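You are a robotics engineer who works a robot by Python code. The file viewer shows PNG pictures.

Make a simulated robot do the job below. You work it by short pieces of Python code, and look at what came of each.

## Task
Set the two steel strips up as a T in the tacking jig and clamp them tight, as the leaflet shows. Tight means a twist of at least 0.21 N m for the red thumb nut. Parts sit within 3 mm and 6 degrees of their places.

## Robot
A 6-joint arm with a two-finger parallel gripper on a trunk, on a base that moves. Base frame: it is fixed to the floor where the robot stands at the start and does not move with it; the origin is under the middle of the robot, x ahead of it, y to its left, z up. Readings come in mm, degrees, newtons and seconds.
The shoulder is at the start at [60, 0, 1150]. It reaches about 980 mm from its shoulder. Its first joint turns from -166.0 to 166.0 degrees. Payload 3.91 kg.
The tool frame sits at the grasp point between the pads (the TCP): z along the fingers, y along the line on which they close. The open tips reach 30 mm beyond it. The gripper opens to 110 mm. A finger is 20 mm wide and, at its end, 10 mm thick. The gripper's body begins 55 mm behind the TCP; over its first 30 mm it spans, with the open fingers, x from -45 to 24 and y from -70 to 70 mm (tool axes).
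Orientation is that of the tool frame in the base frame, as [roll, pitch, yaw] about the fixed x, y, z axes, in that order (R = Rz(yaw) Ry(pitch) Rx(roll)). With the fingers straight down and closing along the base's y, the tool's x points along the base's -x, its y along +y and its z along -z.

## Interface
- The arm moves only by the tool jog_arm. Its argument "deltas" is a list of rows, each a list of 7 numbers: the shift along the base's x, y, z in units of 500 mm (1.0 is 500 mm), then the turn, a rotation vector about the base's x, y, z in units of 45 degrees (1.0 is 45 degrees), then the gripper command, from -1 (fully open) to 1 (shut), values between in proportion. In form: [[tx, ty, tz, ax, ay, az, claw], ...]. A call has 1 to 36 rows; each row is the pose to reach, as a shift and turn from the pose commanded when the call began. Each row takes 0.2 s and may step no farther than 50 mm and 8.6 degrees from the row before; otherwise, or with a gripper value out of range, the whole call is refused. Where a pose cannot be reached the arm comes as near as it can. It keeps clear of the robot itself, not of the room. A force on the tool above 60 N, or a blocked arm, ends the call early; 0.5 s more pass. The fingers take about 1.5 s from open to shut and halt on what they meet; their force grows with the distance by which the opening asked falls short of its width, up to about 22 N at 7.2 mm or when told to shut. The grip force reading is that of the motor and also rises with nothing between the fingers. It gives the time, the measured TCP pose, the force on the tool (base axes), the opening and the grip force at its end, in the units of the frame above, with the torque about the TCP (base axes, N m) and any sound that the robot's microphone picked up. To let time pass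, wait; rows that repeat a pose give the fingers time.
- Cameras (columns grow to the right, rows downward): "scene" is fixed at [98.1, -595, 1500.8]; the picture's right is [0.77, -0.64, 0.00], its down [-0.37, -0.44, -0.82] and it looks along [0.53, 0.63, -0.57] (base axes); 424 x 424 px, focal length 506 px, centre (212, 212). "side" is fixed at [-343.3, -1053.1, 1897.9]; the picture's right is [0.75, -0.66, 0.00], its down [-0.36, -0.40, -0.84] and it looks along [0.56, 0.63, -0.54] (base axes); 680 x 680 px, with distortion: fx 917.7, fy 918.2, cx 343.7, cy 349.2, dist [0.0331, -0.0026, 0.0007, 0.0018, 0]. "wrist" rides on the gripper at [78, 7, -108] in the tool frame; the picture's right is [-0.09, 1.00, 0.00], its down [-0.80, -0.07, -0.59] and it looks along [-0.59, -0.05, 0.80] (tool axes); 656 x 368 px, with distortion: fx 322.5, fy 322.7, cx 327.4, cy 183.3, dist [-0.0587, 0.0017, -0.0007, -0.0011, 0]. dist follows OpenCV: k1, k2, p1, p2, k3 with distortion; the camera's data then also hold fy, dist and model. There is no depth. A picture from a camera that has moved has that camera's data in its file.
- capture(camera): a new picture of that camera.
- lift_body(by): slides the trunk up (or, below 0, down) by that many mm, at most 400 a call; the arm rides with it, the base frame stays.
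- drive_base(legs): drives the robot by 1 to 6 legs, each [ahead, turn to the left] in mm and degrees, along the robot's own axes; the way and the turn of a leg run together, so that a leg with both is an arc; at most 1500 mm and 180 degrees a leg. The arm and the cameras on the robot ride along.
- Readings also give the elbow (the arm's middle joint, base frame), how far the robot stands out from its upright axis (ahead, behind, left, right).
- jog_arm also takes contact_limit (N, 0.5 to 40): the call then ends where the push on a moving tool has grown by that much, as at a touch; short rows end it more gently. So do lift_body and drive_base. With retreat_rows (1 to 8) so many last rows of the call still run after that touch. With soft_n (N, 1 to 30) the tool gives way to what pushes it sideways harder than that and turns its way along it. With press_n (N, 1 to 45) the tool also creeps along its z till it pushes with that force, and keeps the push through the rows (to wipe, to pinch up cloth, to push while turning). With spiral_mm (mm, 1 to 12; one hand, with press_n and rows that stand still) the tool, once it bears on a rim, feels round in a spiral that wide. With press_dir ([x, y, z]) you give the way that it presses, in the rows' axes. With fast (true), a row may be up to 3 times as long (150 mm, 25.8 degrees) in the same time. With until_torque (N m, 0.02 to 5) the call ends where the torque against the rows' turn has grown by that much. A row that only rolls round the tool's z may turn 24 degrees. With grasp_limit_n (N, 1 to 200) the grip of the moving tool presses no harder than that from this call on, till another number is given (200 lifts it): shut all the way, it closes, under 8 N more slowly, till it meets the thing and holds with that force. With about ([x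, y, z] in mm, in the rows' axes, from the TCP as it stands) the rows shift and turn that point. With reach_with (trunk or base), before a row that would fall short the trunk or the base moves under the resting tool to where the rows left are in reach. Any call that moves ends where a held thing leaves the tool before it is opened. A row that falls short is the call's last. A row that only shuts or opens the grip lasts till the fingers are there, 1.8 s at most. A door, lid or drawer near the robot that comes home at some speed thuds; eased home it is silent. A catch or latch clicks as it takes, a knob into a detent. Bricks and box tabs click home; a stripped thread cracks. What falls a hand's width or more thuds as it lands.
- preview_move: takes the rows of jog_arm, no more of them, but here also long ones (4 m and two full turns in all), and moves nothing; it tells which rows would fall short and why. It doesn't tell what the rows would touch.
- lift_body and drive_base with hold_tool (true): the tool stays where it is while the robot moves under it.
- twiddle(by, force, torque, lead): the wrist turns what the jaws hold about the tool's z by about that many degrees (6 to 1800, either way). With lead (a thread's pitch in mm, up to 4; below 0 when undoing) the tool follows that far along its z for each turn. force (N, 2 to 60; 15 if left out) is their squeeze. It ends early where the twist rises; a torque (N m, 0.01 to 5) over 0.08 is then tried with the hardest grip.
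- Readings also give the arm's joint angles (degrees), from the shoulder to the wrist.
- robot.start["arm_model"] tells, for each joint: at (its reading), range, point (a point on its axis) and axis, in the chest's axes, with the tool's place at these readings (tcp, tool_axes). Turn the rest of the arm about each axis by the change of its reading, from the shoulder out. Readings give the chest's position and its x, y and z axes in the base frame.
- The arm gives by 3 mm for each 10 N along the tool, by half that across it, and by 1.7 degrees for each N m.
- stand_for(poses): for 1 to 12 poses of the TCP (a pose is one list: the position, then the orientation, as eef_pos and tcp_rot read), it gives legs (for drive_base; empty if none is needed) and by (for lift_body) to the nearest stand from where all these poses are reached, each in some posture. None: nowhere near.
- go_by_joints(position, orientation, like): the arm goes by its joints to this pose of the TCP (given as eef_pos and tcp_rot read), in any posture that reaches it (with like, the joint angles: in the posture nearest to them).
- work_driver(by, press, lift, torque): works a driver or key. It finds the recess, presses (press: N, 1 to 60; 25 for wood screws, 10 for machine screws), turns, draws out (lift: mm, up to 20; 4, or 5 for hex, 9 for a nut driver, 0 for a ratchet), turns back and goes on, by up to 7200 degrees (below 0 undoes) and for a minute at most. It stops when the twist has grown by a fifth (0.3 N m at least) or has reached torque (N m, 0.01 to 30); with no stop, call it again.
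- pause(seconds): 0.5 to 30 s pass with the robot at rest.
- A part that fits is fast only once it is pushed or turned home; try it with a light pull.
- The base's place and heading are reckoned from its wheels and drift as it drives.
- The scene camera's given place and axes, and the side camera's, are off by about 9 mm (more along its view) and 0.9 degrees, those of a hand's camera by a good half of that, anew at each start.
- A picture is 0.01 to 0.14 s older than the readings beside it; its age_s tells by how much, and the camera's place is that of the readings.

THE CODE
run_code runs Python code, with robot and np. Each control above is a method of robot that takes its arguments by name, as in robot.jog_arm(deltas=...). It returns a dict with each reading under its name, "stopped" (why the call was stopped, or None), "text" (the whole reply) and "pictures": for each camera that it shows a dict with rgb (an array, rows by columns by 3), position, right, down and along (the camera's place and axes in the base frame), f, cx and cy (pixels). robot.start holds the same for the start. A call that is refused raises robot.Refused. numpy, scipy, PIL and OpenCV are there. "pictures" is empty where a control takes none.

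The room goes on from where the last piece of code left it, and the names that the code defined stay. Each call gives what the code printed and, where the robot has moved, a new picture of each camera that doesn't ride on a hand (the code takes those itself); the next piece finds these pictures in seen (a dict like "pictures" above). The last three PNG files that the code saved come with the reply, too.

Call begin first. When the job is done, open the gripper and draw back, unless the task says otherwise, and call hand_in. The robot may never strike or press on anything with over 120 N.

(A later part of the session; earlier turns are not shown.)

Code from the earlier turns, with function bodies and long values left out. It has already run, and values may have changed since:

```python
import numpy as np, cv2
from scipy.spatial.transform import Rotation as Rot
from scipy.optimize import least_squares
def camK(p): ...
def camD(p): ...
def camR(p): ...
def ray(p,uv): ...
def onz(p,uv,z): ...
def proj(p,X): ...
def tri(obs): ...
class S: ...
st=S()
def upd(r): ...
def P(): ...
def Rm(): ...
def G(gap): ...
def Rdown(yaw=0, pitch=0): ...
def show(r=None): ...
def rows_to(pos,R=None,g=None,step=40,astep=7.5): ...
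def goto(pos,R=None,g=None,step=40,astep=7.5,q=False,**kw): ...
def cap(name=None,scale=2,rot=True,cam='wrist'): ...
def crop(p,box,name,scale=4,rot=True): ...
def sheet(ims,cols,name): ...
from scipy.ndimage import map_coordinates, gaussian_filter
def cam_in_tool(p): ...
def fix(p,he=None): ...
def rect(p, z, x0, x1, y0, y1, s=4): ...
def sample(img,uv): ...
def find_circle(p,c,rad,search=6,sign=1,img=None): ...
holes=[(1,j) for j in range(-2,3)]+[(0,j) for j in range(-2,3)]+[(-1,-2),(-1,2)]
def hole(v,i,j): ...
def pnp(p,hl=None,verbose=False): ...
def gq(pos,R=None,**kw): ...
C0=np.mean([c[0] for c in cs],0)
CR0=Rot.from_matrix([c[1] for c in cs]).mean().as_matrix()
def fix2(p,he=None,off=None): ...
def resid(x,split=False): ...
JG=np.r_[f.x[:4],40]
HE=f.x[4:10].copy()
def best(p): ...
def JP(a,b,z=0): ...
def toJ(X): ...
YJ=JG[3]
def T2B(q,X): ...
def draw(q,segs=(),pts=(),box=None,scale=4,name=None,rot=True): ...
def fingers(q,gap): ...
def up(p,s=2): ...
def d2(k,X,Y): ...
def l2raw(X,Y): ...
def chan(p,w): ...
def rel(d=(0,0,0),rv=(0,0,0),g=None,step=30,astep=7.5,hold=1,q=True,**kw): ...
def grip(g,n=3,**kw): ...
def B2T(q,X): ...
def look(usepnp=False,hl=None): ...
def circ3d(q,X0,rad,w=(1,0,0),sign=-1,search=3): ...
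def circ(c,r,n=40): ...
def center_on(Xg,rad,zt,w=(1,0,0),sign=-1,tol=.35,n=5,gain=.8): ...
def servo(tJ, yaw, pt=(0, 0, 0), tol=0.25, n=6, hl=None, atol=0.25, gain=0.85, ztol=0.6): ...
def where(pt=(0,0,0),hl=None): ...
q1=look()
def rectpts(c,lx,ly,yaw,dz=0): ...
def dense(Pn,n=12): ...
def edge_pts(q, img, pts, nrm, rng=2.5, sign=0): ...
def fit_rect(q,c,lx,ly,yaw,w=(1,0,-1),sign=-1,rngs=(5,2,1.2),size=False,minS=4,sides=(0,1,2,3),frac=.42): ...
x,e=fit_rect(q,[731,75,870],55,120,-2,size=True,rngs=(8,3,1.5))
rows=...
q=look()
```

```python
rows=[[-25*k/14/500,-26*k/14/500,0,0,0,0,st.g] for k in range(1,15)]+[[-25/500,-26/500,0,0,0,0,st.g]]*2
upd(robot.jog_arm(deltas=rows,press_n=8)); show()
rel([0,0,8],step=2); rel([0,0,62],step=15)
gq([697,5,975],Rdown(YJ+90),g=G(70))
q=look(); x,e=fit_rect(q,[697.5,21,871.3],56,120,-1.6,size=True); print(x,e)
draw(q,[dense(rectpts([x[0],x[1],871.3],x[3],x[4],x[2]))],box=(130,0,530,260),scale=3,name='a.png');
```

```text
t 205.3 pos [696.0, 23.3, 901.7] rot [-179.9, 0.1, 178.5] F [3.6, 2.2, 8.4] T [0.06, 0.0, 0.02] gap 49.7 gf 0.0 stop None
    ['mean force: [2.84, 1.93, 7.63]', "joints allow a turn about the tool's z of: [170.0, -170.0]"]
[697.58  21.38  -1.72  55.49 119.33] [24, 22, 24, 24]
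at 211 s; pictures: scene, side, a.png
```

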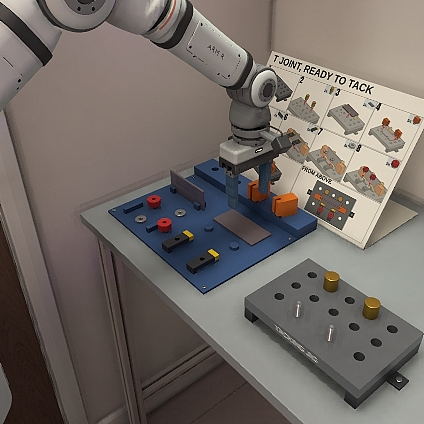

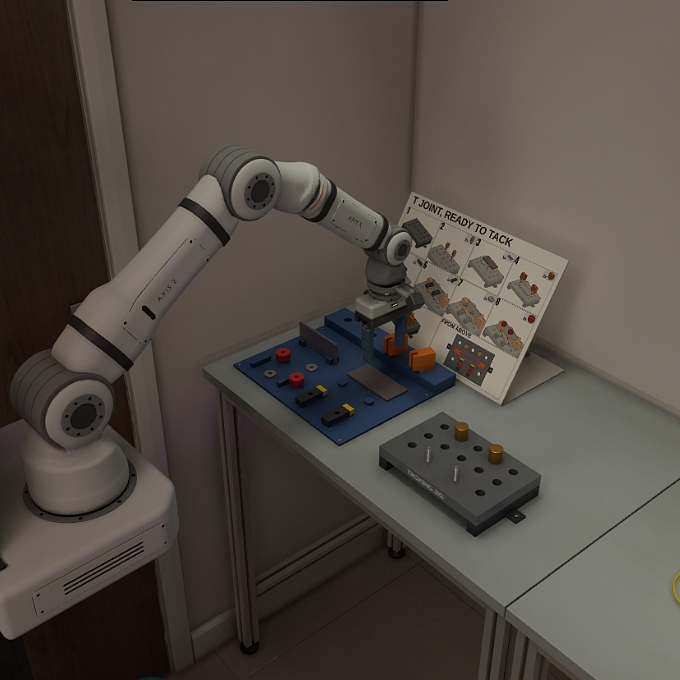

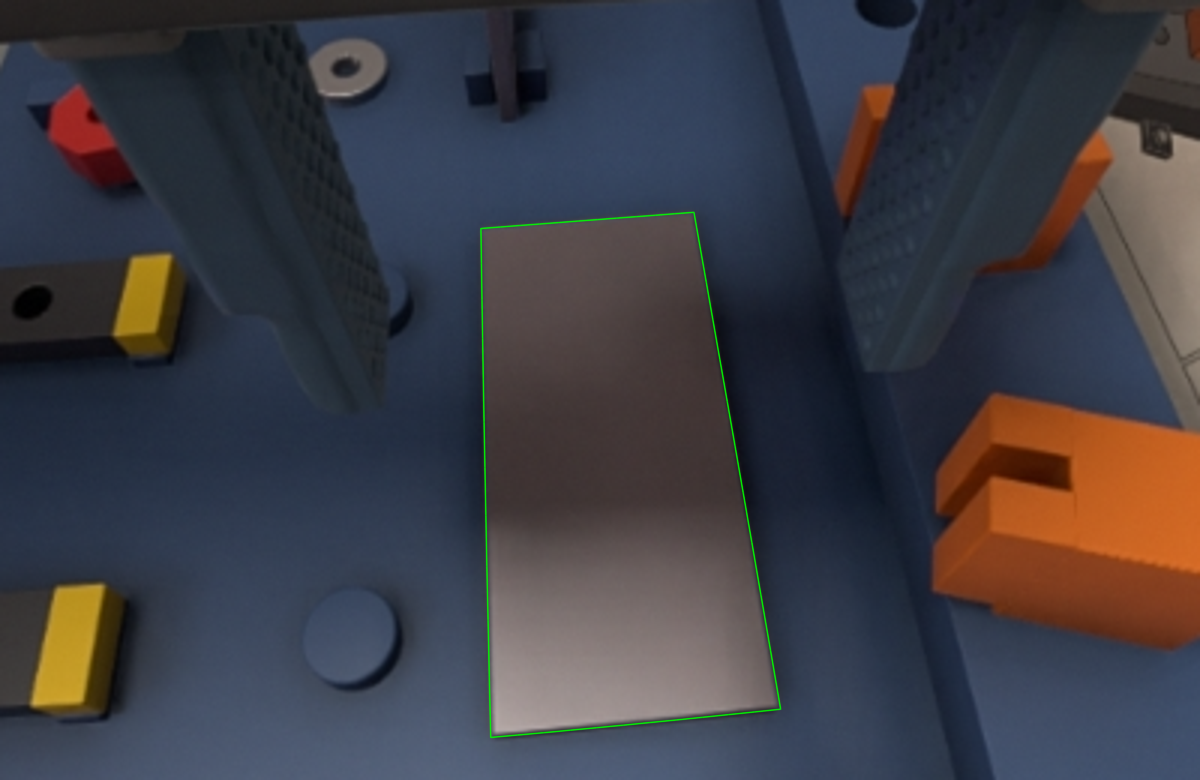

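```python
gq([697.6,21.4,965],Rdown(90-1.7))
gq([697.6,21.4,908],Rdown(90-1.7),step=8,contact_limit=4)
q=look(); x,e=fit_rect(q,[697.5,21.4,871.3],55.6,119.6,-1.7,sides=(0,1,2)); print(x,e,q['T'])
draw(q,[dense(rectpts([x[0],x[1],871.3],x[3],x[4],x[2]))],box=(130,0,530,260),scale=3,name='a.png');
```

```text
[697.71  22.53  -1.73  55.6  119.6 ] [24, 23, 24] [695.5   21.84 907.87]
at 216 s; pictures: scene, side, a.png
```

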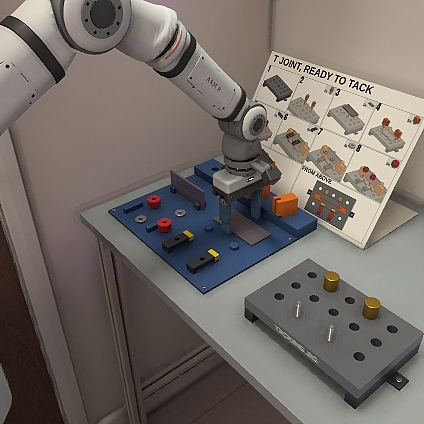

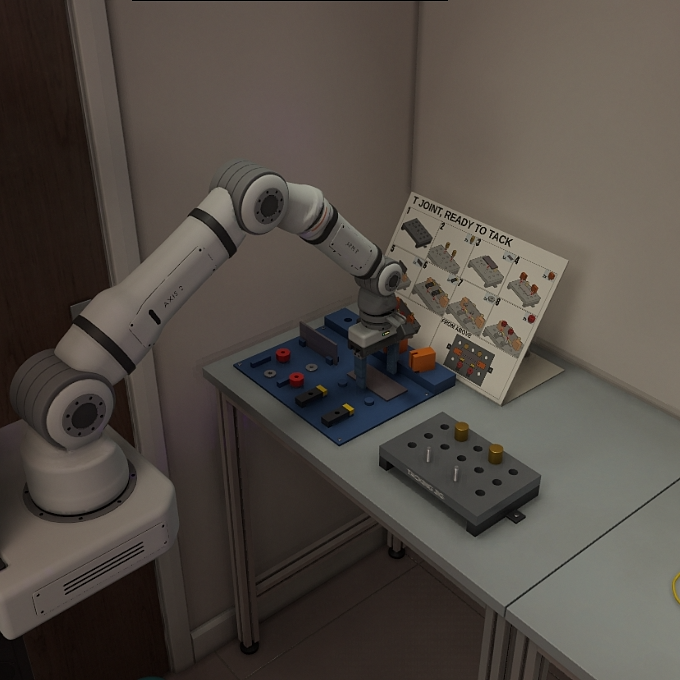

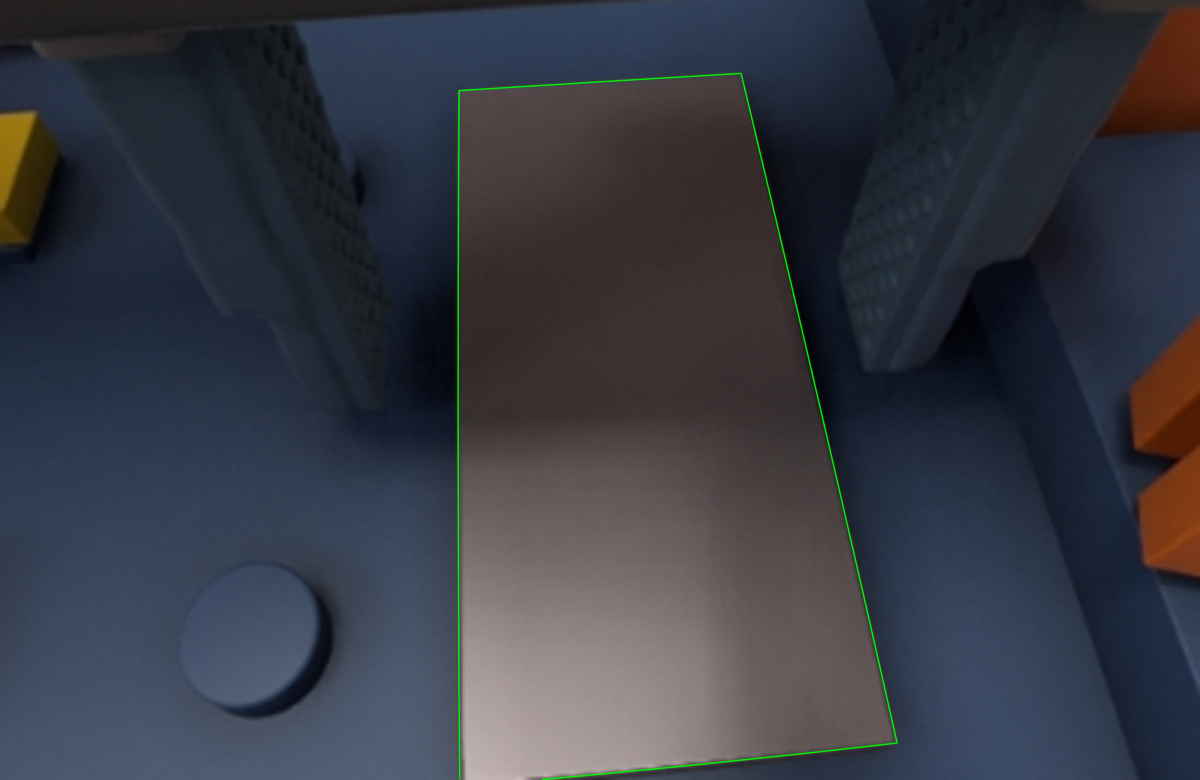

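```python
rel([1.8,0,0],hold=2)
rel([0,0,-15],step=.7,contact_limit=3,q=False)
q=look(); print(q['T'])
rel([0,0,.7],hold=2,q=False)
q=look(); print(q['T'])
grip(1.0)
q=look(); x,e=fit_rect(q,[697.5,21.4,871.3],55.6,119.6,-1.7,sides=(0,1,2,3)); print(x,e,q['T'],B2T(q,[x[0],x[1],871.3]))
draw(q,[dense(rectpts([x[0],x[1],871.3],x[3],x[4],x[2]))],box=(130,0,530,260),scale=3,name='a.png');
```

```text
t 220.7 pos [697.9, 20.4, 896.0] rot [-179.7, 0.2, -91.8] F [0.1, 0.4, 1.8] T [0.0, 0.09, -0.07] gap 69.7 gf 0.3 stop stopped in row 20: the force on the tool changed by as much as was asked; the commanded pose now lies on the row's line, as far along as the tool got
    ["joints allow a turn about the tool's z of: [260.0, -80.0]", "stopped in row 20: the force on the tool changed by as much as was asked; the commanded pose now lies on the row's line, as far along as the tool got"]
[697.69  20.47 896.04]
t 221.4 pos [697.9, 20.4, 896.1] rot [-179.7, 0.2, -91.8] F [0.2, 0.7, 0.9] T [-0.01, 0.05, -0.01] gap 69.8 gf 0.3 stop None
    ['mean force: [0.05, -0.05, 1.04]', "joints allow a turn about the tool's z of: [260.0, -80.0]"]
[697.71  20.47 896.09]
t 223.2 pos [698.5, 20.1, 895.9] rot [-179.9, 0.2, -91.6] F [-0.8, -0.1, 0.3] T [0.04, -0.01, -0.03] gap 55.4 gf 21.7 stop None
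    ['mean force: [-0.34, -0.27, -0.49]']
[698.65  21.92  -1.81  55.6  119.6 ] [23, 22, 23, 24] [698.58  20.34 896.5 ] [-1.52  0.06 25.2 ]
at 223 s; pictures: scene, side, a.png
```

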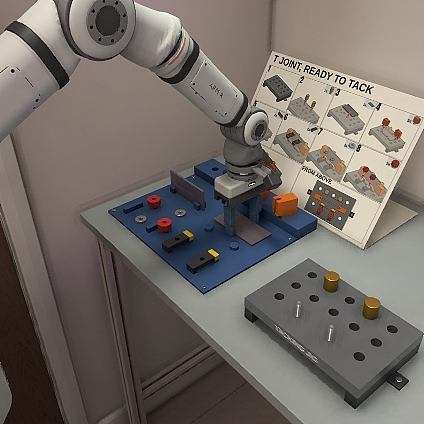

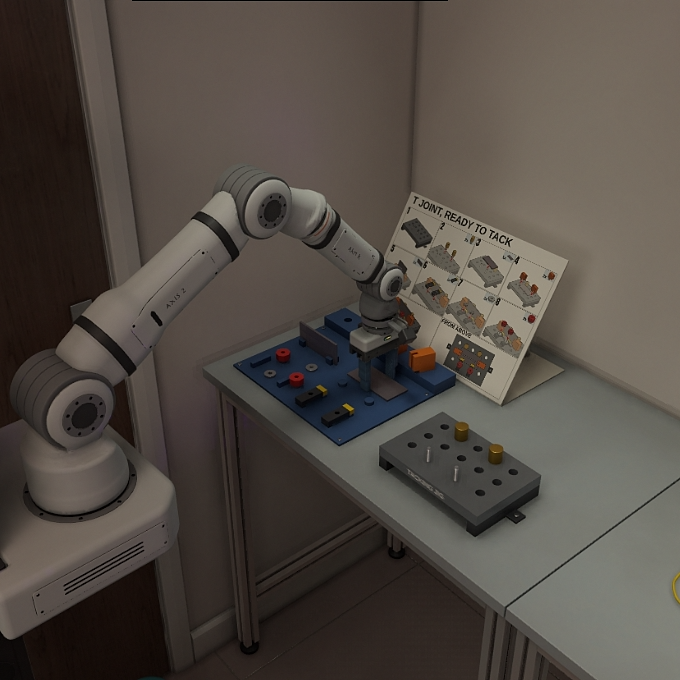

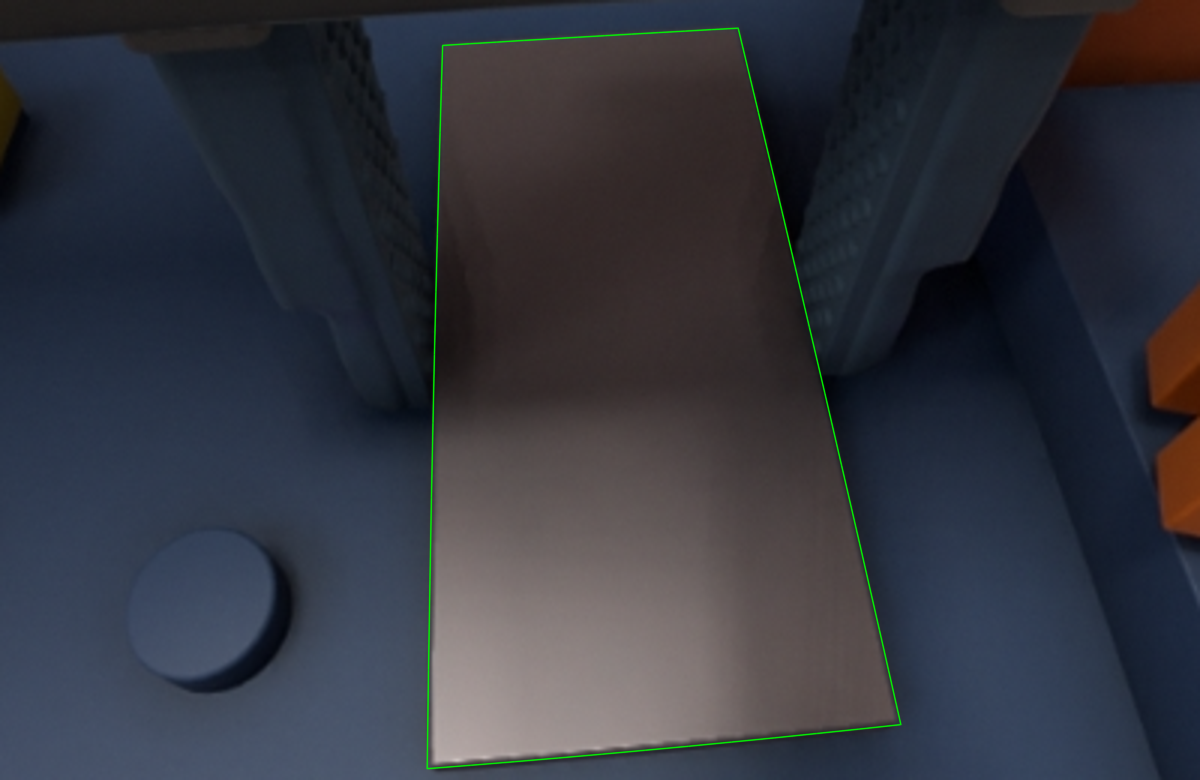

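```python
def pnp(p,hl=None,verbose=False):
    p['pnp']=None; q=best(p); O=[]
    img=gaussian_filter(p['rgb'].astype(float).mean(2),0.6)
    feats=[((40.*i,40.*j,0.),8.0,1) for i,j in (holes if hl is None else hl)]+[((-48.,b,28.05),2.95,-1) for b in st.studs]
    for Xj,r0,sg in feats:
        X=JP(*Xj); uv=proj(q,X)[0]
        if not(18<uv[0]<638 and 16<uv[1]<250): continue
        c,rad,s,sd_=find_circle(q,X,r0,search=2,img=img,sign=sg)
        if s>0.5 and sd_<0.2 and abs(rad-r0)<.25: O.append((Xj,proj(q,c)[0]))
    if len(O)<1: return None
    obj=np.array([o[0] for o in O]); im=np.array([o[1] for o in O])
    Rj=Rot.from_euler('z',JG[3],degrees=True).as_matrix()
    R0=camR(q)@Rj; c0=toJ(q['position'])
    def res(x):
        Rc=Rot.from_rotvec(x[3:],degrees=True).as_matrix()@R0
        uv=cv2.projectPoints((obj-c0-x[:3])@Rc.T,np.zeros(3),np.zeros(3),camK(p),camD(p))[0][:,0]
        return np.r_[(uv-im).ravel()/.08,x[:3]/.5,x[3:]/.05]
    f=least_squares(res,np.zeros(6),loss='soft_l1',f_scale=2)
    p['pnp']=(c0+f.x[:3],Rot.from_rotvec(f.x[3:],degrees=True).as_matrix()@R0,len(O),np.sqrt(np.mean((f.fun[:-6]*.08)**2))); p['used']=obj
    return p['pnp']
st.studs=[32,-32]
holes=[h for h in holes if h not in((1,1),(1,-1))]
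def toolcam(p):
    q=dict(p); q['position']=C0+HE[:3]; q['right'],q['down'],q['along']=Rot.from_rotvec(HE[3:],degrees=True).as_matrix()@CR0; return q
rel([0,0,8],step=1.5,q=False); rel([0,0,30],step=6,q=False)
p=cap(); print(fit_rect(toolcam(p),[-1.5,0,25.2],119.6,55.6,0,size=True))
rel([0,0,65],step=15)
gq(JP(0,0,95),Rdown(YJ+90),step=20)
gq(JP(0,-1.5,70),Rdown(YJ+90),step=10)
q=where(); print(q['used'])
xs,e=fit_rect(toolcam(q),[-1.5,0,25.2],119.6,55.6,0,w=None,sign=0,rngs=(1.5,1)); print(xs,e)
draw(q,[T2B(q,dense(rectpts([xs[0],xs[1],25.2],119.6,55.6,xs[2]))),dense(rectpts(JP(0,0,5),56,120,YJ))],box=(130,0,530,260),scale=3,name='a.png');
```

```text
t 224.9 pos [699.3, 20.8, 903.6] rot [-179.9, 0.1, -91.6] F [-0.4, 0.3, -3.8] T [-0.02, 0.01, 0.04] gap 55.4 gf 21.5 stop None
    ["joints allow a turn about the tool's z of: [260.0, -80.0]"]
t 226.3 pos [698.1, 20.0, 935.0] rot [-179.9, 0.1, -91.6] F [0.4, 0.4, -2.5] T [-0.02, 0.01, -0.01] gap 55.4 gf 22.4 stop None
    ["joints allow a turn about the tool's z of: [260.0, -80.0]"]
(array([ -1.44,   0.1 ,   0.13, 120.16,  55.46]), [24, 23, 21, 24])
  J [ 1.01 -0.95 72.04] n 1 rot [  0.05  -0.08 -90.27]
[[-48.   -32.    28.05]]
[ -2.14   0.23   0.12 119.6   55.6 ] [24, 13, 2, 22]
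at 234 s; pictures: scene, side, a.png
```

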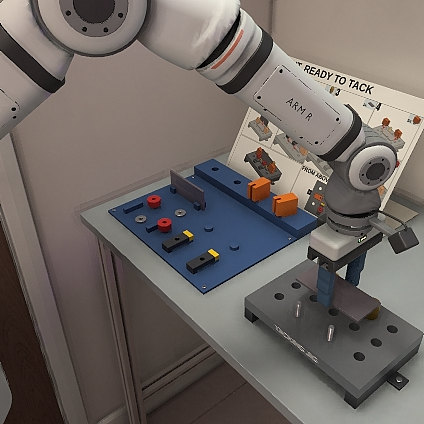

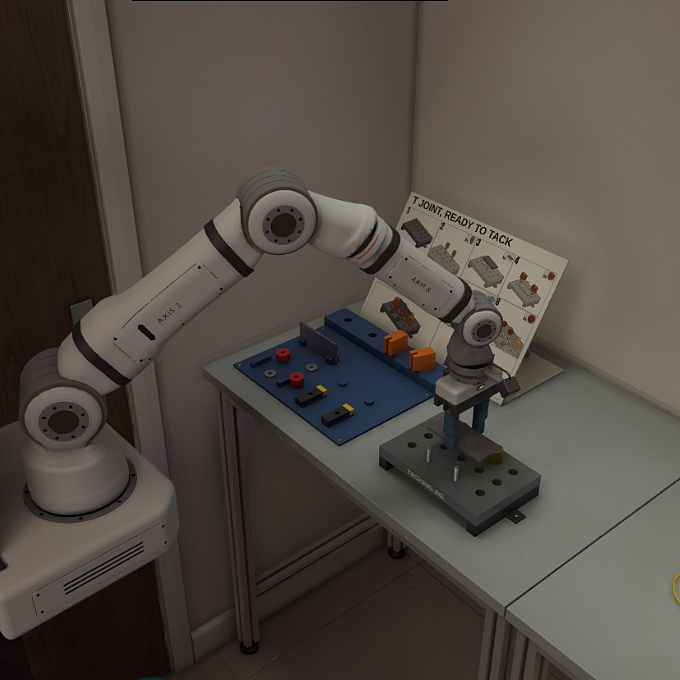

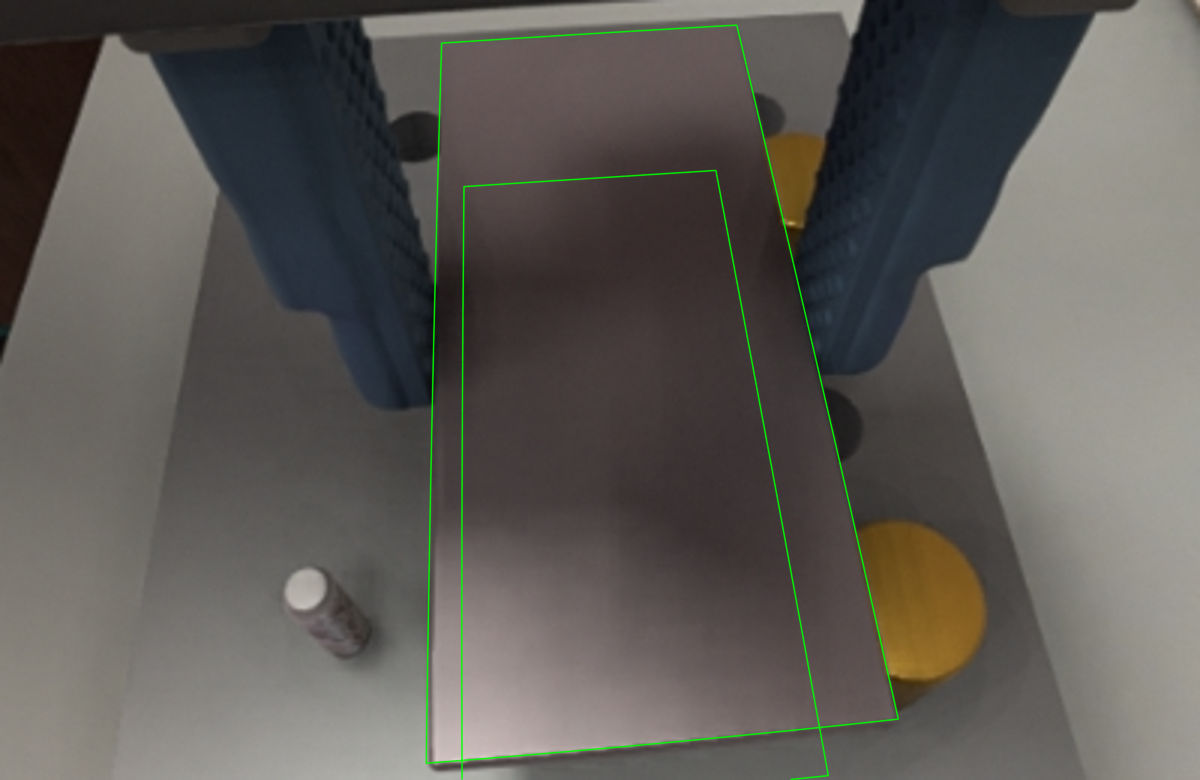

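```python
ptF=(-1.45,.1,25.2)
q=servo((-3.5,0,38),90,pt=ptF,tol=.7)
rel([0,0,-29],step=3,contact_limit=4,q=False)
q=servo((-2,0,7.5),90,pt=ptF,tol=.3,n=7); print(q['used'])
draw(q,[T2B(q,dense(rectpts([ptF[0],ptF[1],25.2],120,56,0.1))),circ(JP(-48,-32,28),3),circ(JP(40,-40,25),12)],box=(130,0,530,260),scale=3,name='a.png');
```

```text
at [ 0.94  0.5  46.84] rot err [-0.01  0.08 -0.27] n 1
  at [-4.17 -0.16 37.85] rot err [-0.    0.1   0.26] n 1
  at [-3.9  -0.1  37.51] rot err [ 0.01  0.1  -0.29] n 1
  at [-3.31 -0.14 38.63] rot err [ 0.36 -0.24  0.21] n 1
  at [-3.17 -0.28 38.08] rot err [-0.01  0.05  0.26] n 1
  at [-2.99  0.92 38.14] rot err [-0.01 -0.04 -0.25] n 1
t 240.5 pos [610.3, -276.2, 940.9] rot [-180.0, 0.0, -91.6] F [-0.2, 0.7, -2.7] T [-0.01, -0.02, 0.03] gap 55.4 gf 21.8 stop None
    ["joints allow a turn about the tool's z of: [280.0, -50.0]"]
  at [-3.53 -0.4   9.21] rot err [ 0.04 -0.02 -0.3 ] n 1
  at [-1.78  0.17  7.98] rot err [-0.04  0.05  0.23] n 1
[[-48.   -32.    28.05]]
at 241 s; pictures: scene, side, a.png
```

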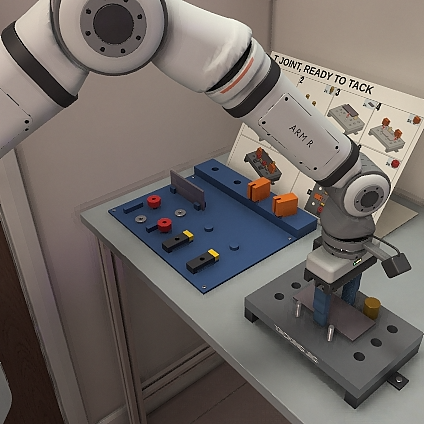

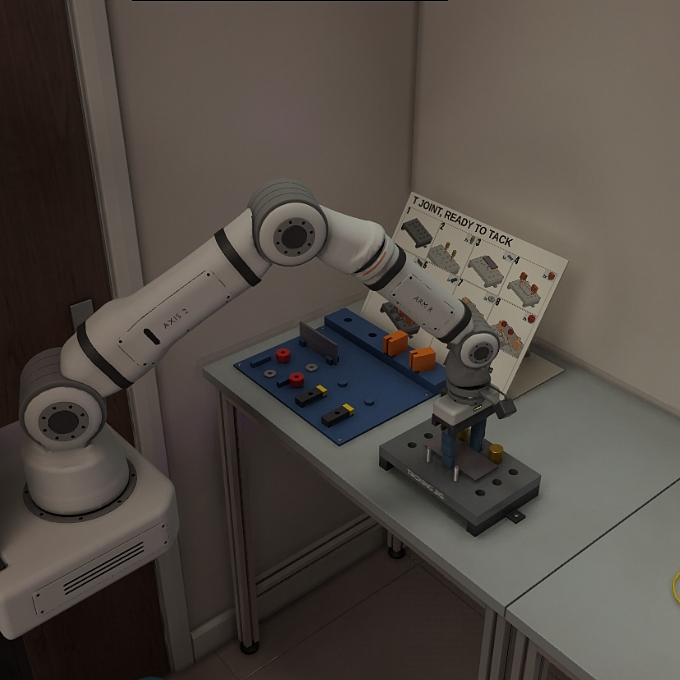

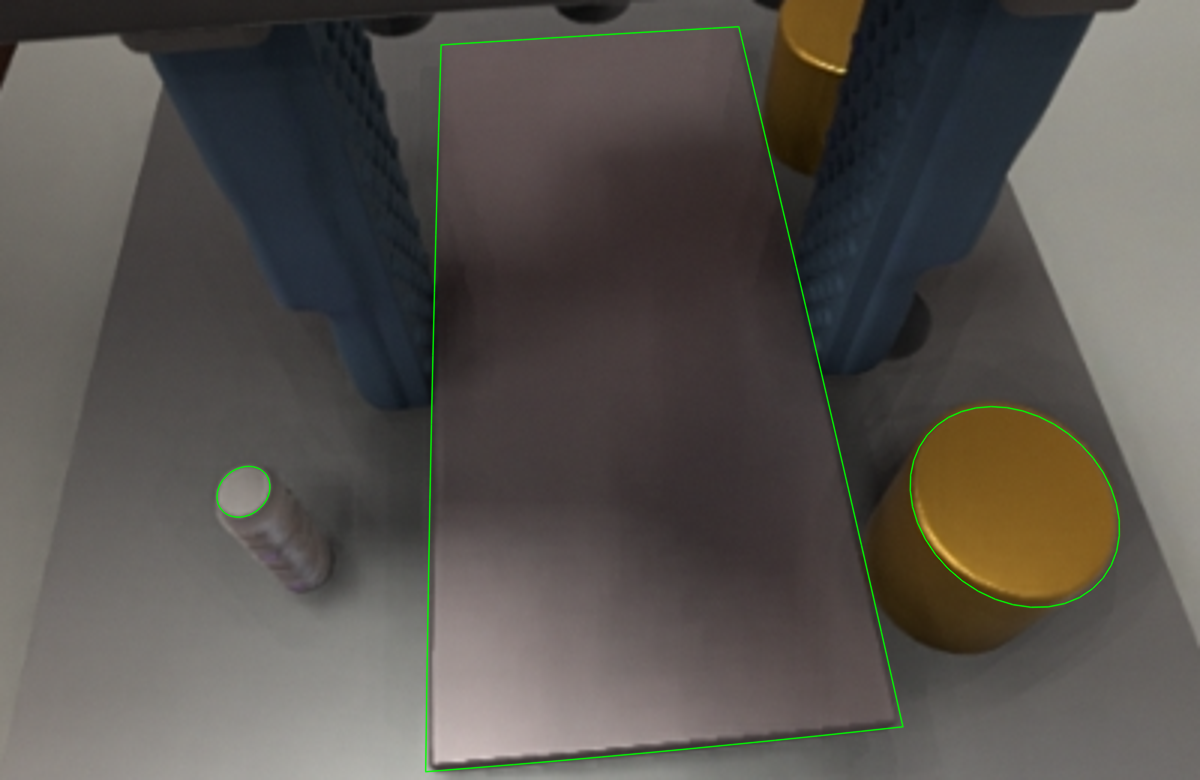

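```python
rel([1.6,-.1,-1],hold=2,q=False); q=where(ptF)
rel([0,0,-4],step=.5,contact_limit=3.5,q=False); q=where(ptF)
rel([1.5,0,0],step=.3,contact_limit=3,q=False); q=where(ptF)
draw(q,[dense(rectpts(JP(0,0,5),56,120,YJ)),circ(JP(-48,-32,28),3),circ(JP(40,-40,25),12)],box=(130,0,530,260),scale=3,name='a.png');
```

```text
t 242.0 pos [613.1, -277.6, 935.2] rot [-179.9, 0.0, -92.1] F [0.6, 0.2, -1.6] T [0.02, 0.02, 0.0] gap 55.4 gf 21.6 stop None
    ['mean force: [0.11, -0.1, -2.44]', "joints allow a turn about the tool's z of: [280.0, -50.0]"]
  J [-0.59 -0.34  5.44] n 1 rot [ -0.01  -0.06 -89.8 ]
t 244.2 pos [614.2, -276.2, 933.9] rot [-179.9, 0.1, -92.1] F [-0.5, 0.3, -1.8] T [-0.04, -0.03, -0.01] gap 55.4 gf 22.1 stop stopped in row 9: the force on the tool changed by as much as was asked; the commanded pose now lies on the row's line, as far along as the tool got
    ["joints allow a turn about the tool's z of: [280.0, -50.0]", "stopped in row 9: the force on the tool changed by as much as was asked; the commanded pose now lies on the row's line, as far along as the tool got"]
  J [-0.25  0.77  4.43] n 1 rot [ -0.02  -0.09 -89.75]
t 245.9 pos [613.5, -275.5, 934.9] rot [-179.9, 0.0, -92.0] F [-1.0, 0.4, -2.4] T [0.0, 0.03, 0.02] gap 55.4 gf 21.7 stop stopped in row 6: the force on the tool changed by as much as was asked; the commanded pose now lies on the row's line, as far along as the tool got
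    ["joints allow a turn about the tool's z of: [280.0, -50.0]", "stopped in row 6: the force on the tool changed by as much as was asked; the commanded pose now lies on the row's line, as far along as the tool got"]
  J [0.44 1.16 5.02] n 1 rot [  0.07  -0.06 -89.86]
at 246 s; pictures: scene, side, a.png
```

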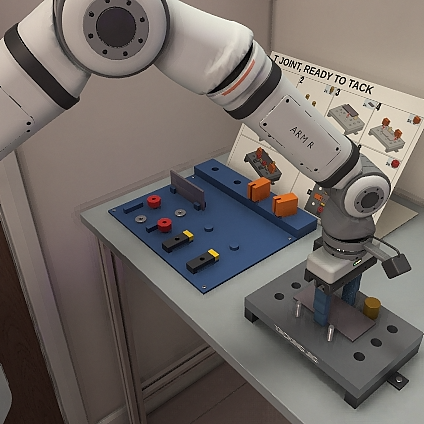

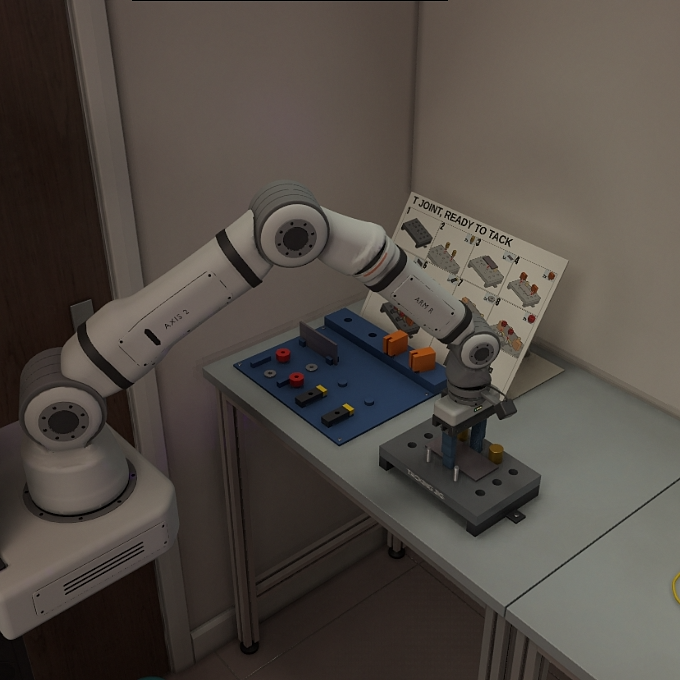

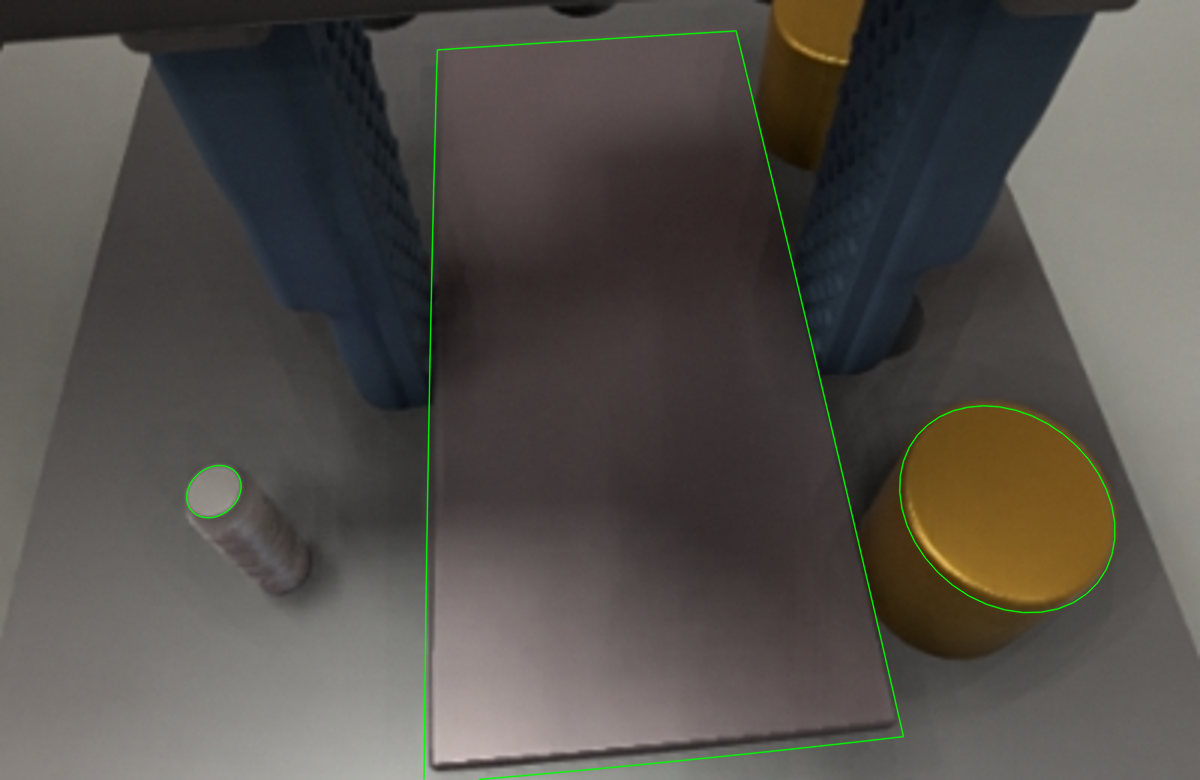

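```python
for i in range(5):
    q=where(ptF); j=toJ(T2B(q,ptF)[0])
    if abs(j[1])<.3 and abs(j[0]-.05)<.45: break
    rel([np.clip((.05-j[0])*.7,-1,.5),-j[1]*.7,0],hold=2,q=False)
upd(robot.pause(seconds=.5)); show()
```

```text
J [0.44 1.16 5.02] n 1 rot [  0.07  -0.06 -89.86]
t 246.6 pos [613.4, -276.6, 936.1] rot [-179.9, 0.0, -92.1] F [0.6, 0.0, -1.9] T [0.01, 0.0, 0.0] gap 55.4 gf 22.2 stop None
    ['mean force: [0.13, -0.22, -1.81]', "joints allow a turn about the tool's z of: [280.0, -50.0]"]
  J [0.05 0.08 4.91] n 1 rot [  0.06  -0.1  -89.78]
t 247.1 pos [613.4, -276.6, 936.1] rot [-179.9, 0.0, -92.1] F [0.2, 0.1, -2.0] T [-0.01, -0.01, -0.01] gap 55.4 gf 21.5 stop None
    ['mean force: [0.07, 0.03, -2.22]']
at 247 s; pictures: scene, side
```

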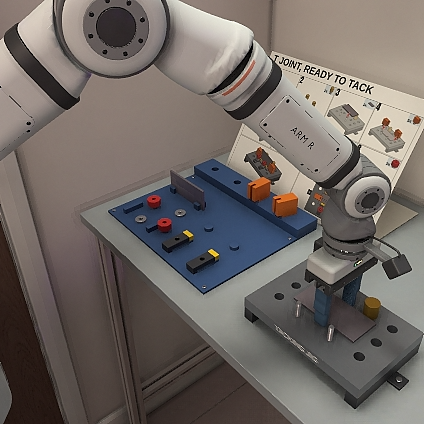

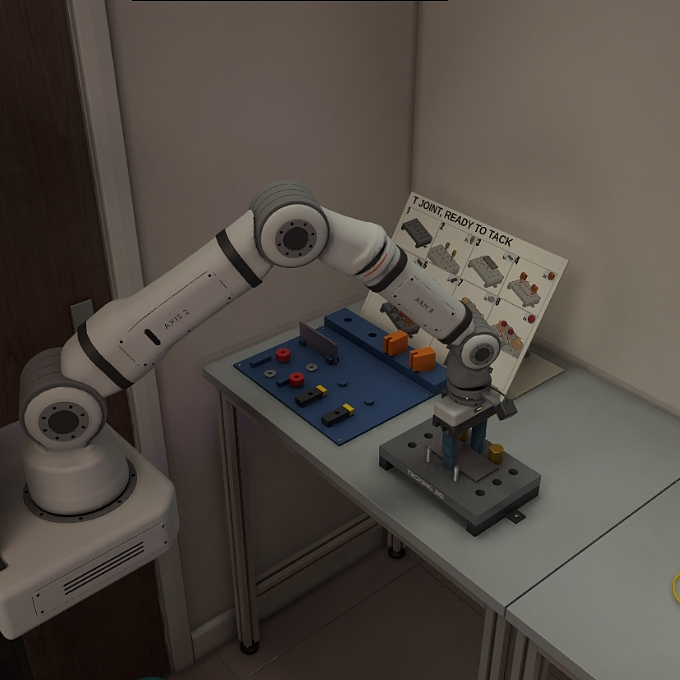

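```python
grip(G(68)); rel([0,0,15],step=3,contact_limit=5); rel([0,0,60],step=15)
holes=[(1,-2),(1,0),(1,2),(0,-2),(0,2),(-1,-2),(-1,2)]
gq(JP(0,0,105),Rdown(YJ,-12),g=-1); upd(robot.pause(seconds=1))
q=where(); x,e=fit_rect(q,JP(0,0,5),56,120,YJ,w=None,sign=0,rngs=(2,1),size=True); print(toJ([x[0],x[1],JG[2]+5]),x[2]-YJ,x[3:],e)
draw(q,[dense(rectpts(JP(0,0,5),56,120,YJ))],box=(130,0,530,260),scale=3,name='a.png');
```

```text
t 248.9 pos [613.6, -276.6, 935.8] rot [-179.9, 0.0, -92.1] F [0.0, 0.3, -0.1] T [-0.04, 0.01, 0.01] gap 68.4 gf 0.1 stop None
    ['mean force: [-0.09, 0.15, 0.3]']
  J [  0.8   -0.4  104.91] n 6 rot [ 0.12 11.92  0.08]
[0.12 0.54 5.  ] -0.36829922949428395 [ 55.11 119.53] [24, 14, 21, 21]
at 256 s; pictures: scene, side, a.png
```

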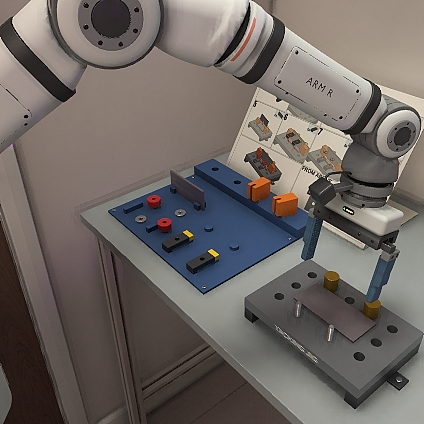

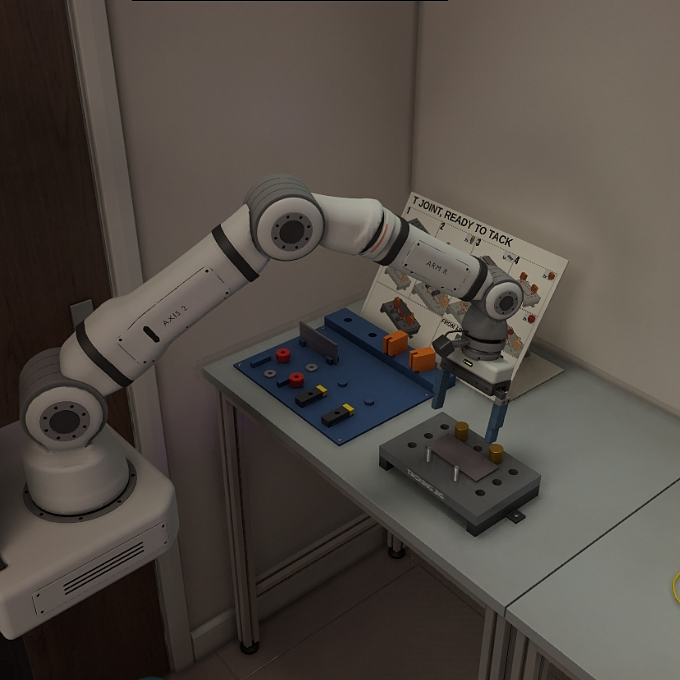

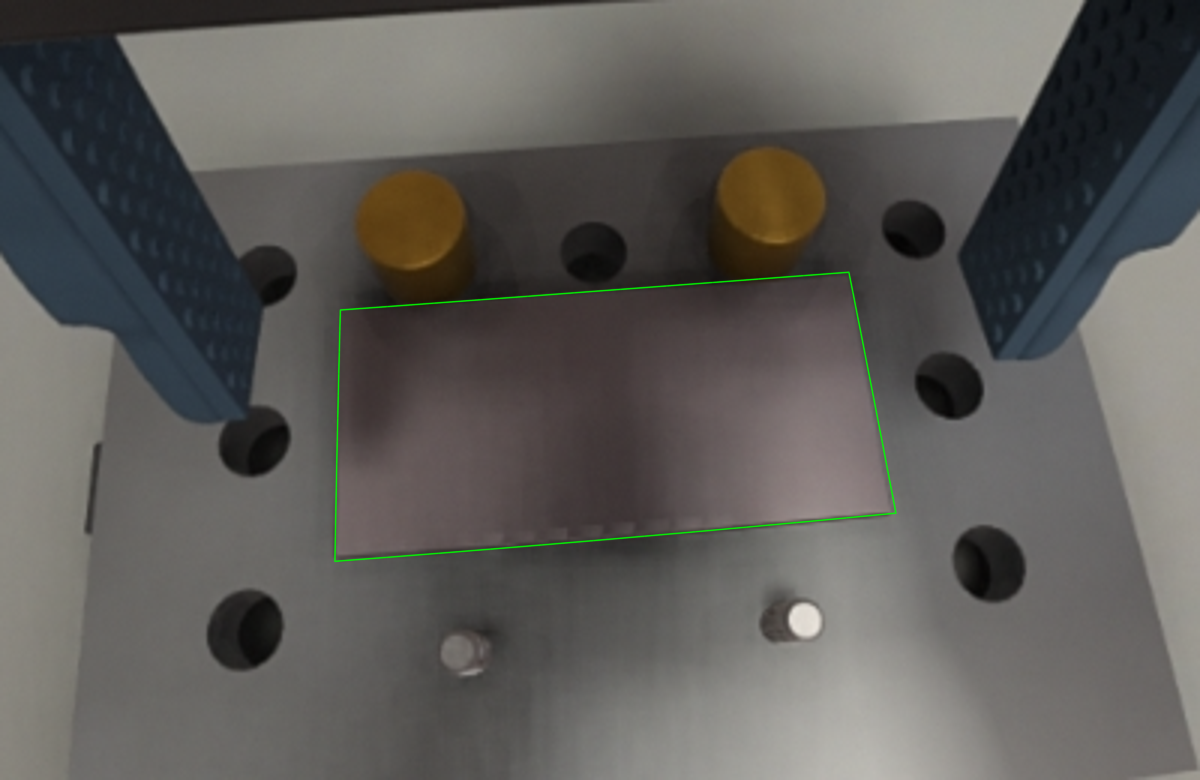

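```python
gq([640,-200,1030],Rdown(YJ),g=G(70))
gq([765,15,1010],Rdown(YJ),g=-1); qa=look()
gq([775,55,990],Rdown(YJ),g=G(70)); upd(robot.pause(seconds=.5)); qb=look()
gq([775,-22,990],Rdown(YJ)); qc=look()
def postpoly(c,yaw,z=0,nose=32,back=14,w=12,sw=2.8,sd=12):
    L=np.array([[back,w],[back,-w],[-nose,-w],[-nose,-sw],[-nose+sd,-sw],[-nose+sd,sw],[-nose,sw],[-nose,w],[back,w]],float)
    return np.array(c)+Rot.from_euler('z',yaw,degrees=True).apply(np.c_[L,np.full(len(L),z)])
m=[postpoly([788.6,54.8,928],-2),postpoly([786,-25.2,928],-18)]
sheet([draw(q,m,box=(180,40,480,230),scale=3) for q in(qa,qb,qc)],2,'a.png')
```

```text
at 263 s; pictures: scene, side, a.png
```

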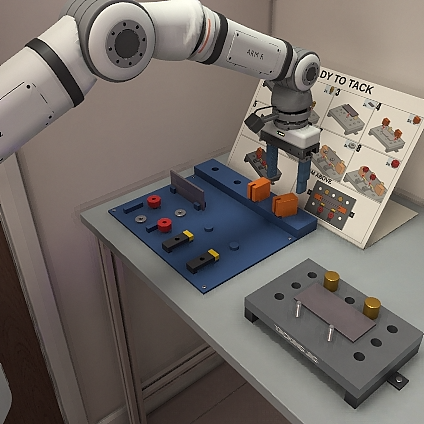

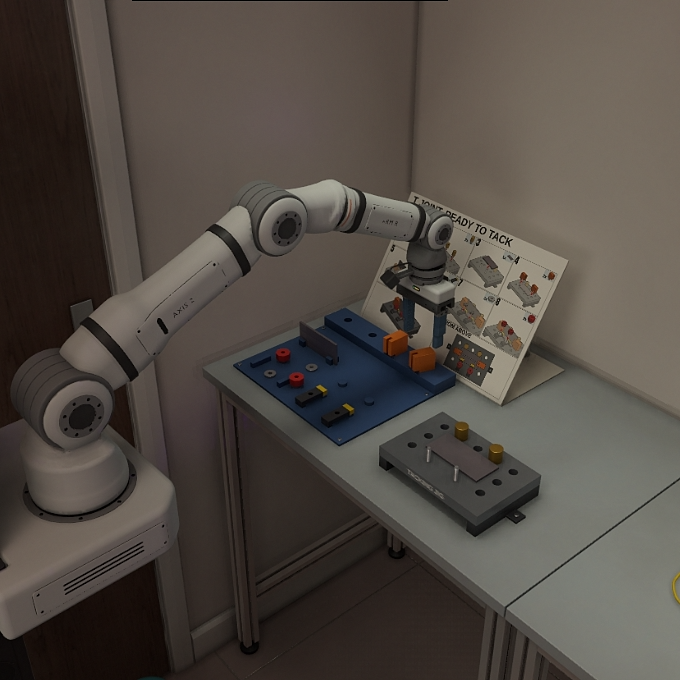

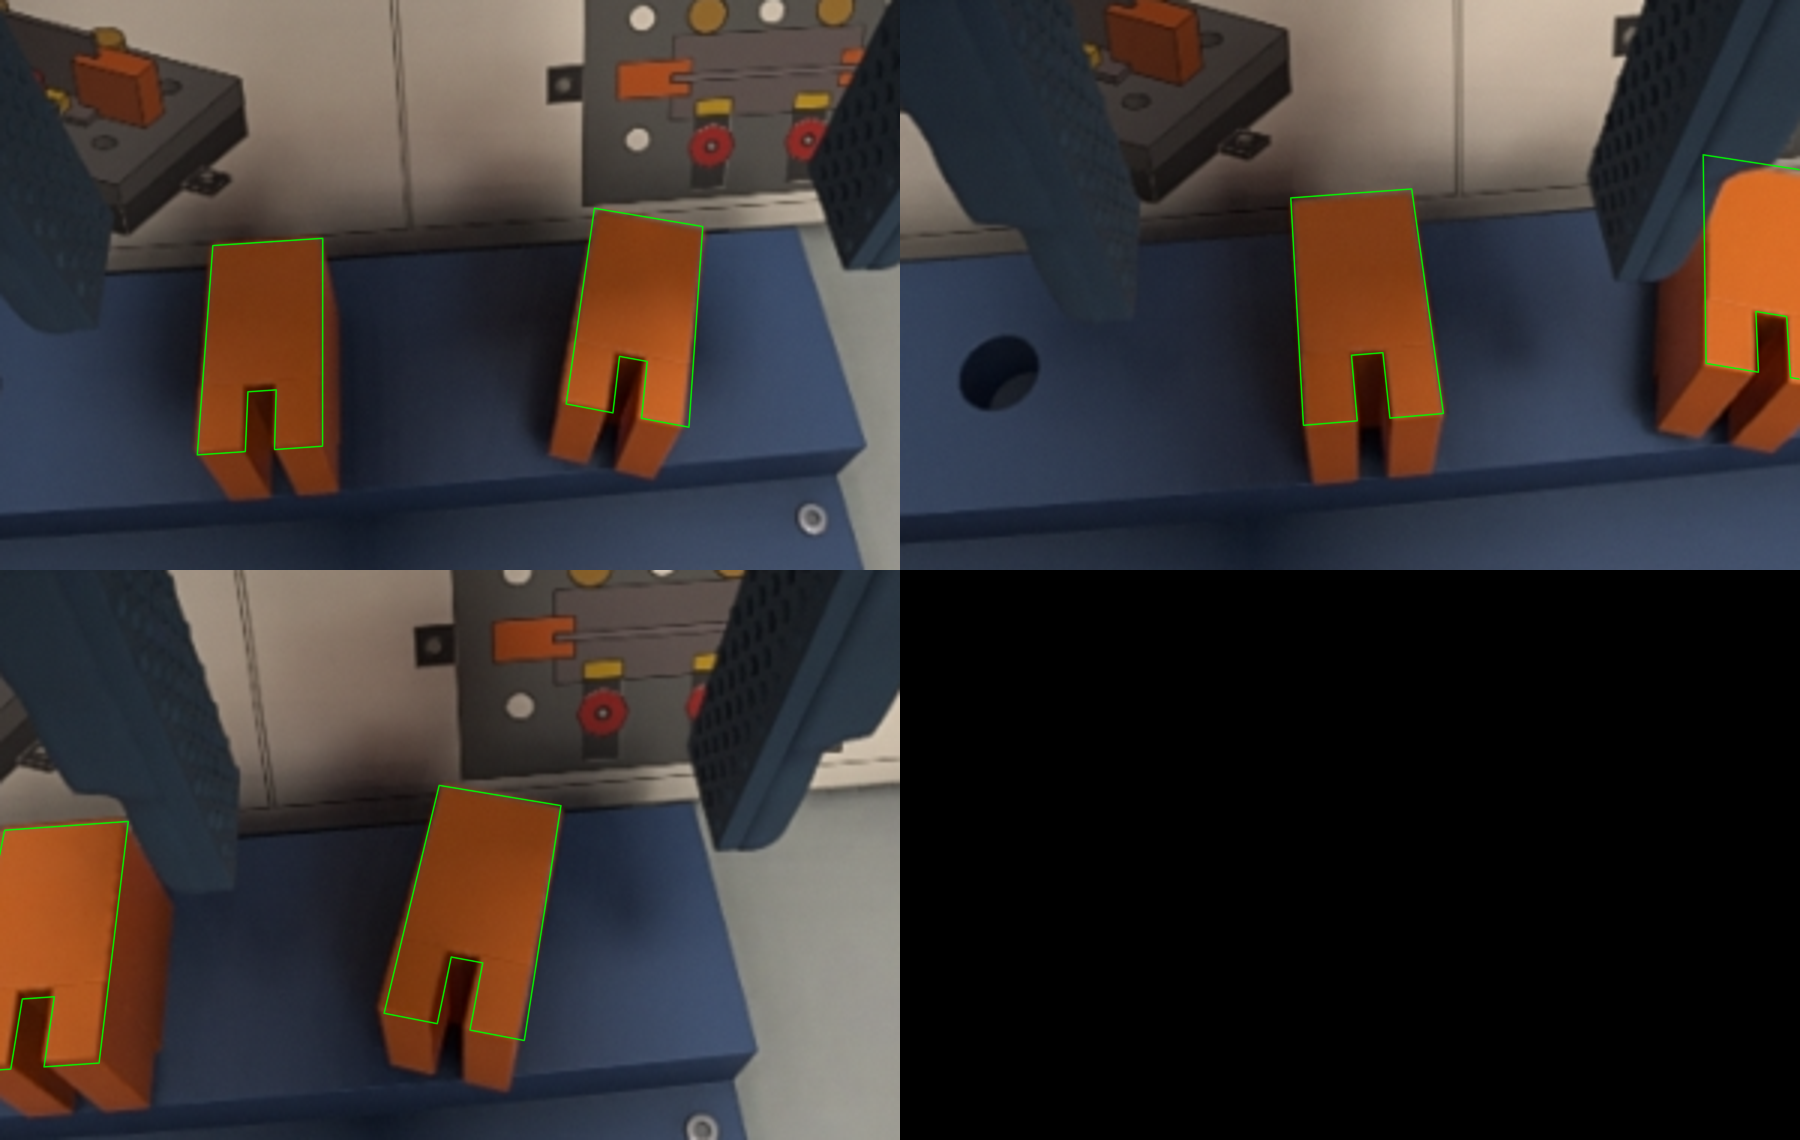

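```python
def fit_poly(q,L,c,yaw,edges=None,w=None,sign=0,rngs=(2.5,1.2,.8),minS=3,fitz=False,step=1.0,marg=1.5,flip=1):
    # L: closed polygon (local 2D); returns x,y,z,yaw
    img=chan(q,w) if w is not None else gaussian_filter(q['rgb'].astype(float),(0.6,0.6,0))
    Pp=[];N=[];E=[]
    area=np.sum(L[:-1,0]*L[1:,1]-L[1:,0]*L[:-1,1])
    for i in (edges if edges is not None else range(len(L)-1)):
        a,b=L[i,:2],L[i+1,:2]; l=np.linalg.norm(b-a); u=(b-a)/l; t=np.arange(marg,l-marg+1e-6,step)
        if len(t)==0: t=np.array([l/2])
        Pp.append(a+t[:,None]*u); N.append(np.tile(np.sign(area)*np.array([u[1],-u[0]]),(len(t),1))); E+=[i]*len(t)
    Pp=np.concatenate(Pp);N=np.concatenate(N);Pp=np.c_[Pp,0*Pp[:,0]];N=np.c_[N,0*N[:,0]];E=np.array(E)
    x=np.array([c[0],c[1],yaw,c[2]],float); o=np.array(q['position'])
    for rng in rngs:
        R=Rot.from_euler('z',x[2],degrees=True)
        M,s=edge_pts(q,img,x[[0,1,3]]+R.apply(Pp),R.apply(N),rng,sign); ok=s>minS
        def res(v):
            v=np.r_[v,x[len(v):]]; M2=o+(M-o)*((v[3]-o[2])/(M[:,2]-o[2]))[:,None]
            l=Rot.from_euler('z',-v[2],degrees=True).apply(M2-v[[0,1,3]]); return ((l-Pp)*N).sum(1)[ok]
        f=least_squares(res,x if fitz else x[:3],loss='cauchy',f_scale=.25); x[:len(f.x)]=f.x
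    return x[[0,1,3]],x[2],{int(i):round(float(np.median(f.fun[E[ok]==i])),2) for i in set(E[ok])}
LP=postpoly([0,0,0],0)
for q in (qa,qb): print(fit_poly(q,LP,[788.6,54.8,928],-2))
for q in (qa,qc): print(fit_poly(q,LP,[786,-25.2,928],-18))
gq([784.6,55,970],Rdown(YJ),g=G(46))
gq([784.6,55,934],Rdown(YJ),step=8,contact_limit=4)
q=look(); c,yw,e=fit_poly(q,LP,[788.6,54.8,928],-2,fitz=True); print(c,yw,e,B2T(q,c),q['T'])
draw(q,[postpoly(c,yw)],box=(220,80,440,260),name='a.png');
```

```text
(array([789.05,  55.14, 928.  ]), np.float64(-2.1289749942265757), {0: -0.12, 1: 0.05, 2: -0.09, 3: -0.15, 4: -0.56, 5: -0.26, 6: -0.16, 7: 0.02})
(array([788.05,  54.75, 928.  ]), np.float64(-1.8036227977666577), {0: -0.23, 1: -0.05, 2: -0.2, 3: -0.23, 4: -0.56, 5: -0.17, 6: -0.18, 7: -0.04})
(array([785.92, -25.09, 928.  ]), np.float64(-20.141429559840006), {0: -0.19, 1: 0.04, 2: -0.12, 3: -0.27, 4: -0.6, 5: 0.02, 6: -0.15, 7: 0.26})
(array([786.02, -25.15, 928.  ]), np.float64(-19.995900688775453), {0: -0.0, 1: 0.26, 2: -0.1, 3: -0.04, 4: -0.61, 5: -0.38, 6: 0.17, 7: 0.14})
[788.66  55.62 926.75] -1.6965161310705286 {0: -0.04, 1: 0.02, 2: 0.03, 3: -0.32, 4: -0.57, 5: -0.21, 6: -0.48, 7: 0.01} [-4.92 -1.3   7.01] [783.79  57.11 933.76]
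at 267 s; pictures: scene, side, a.png
```

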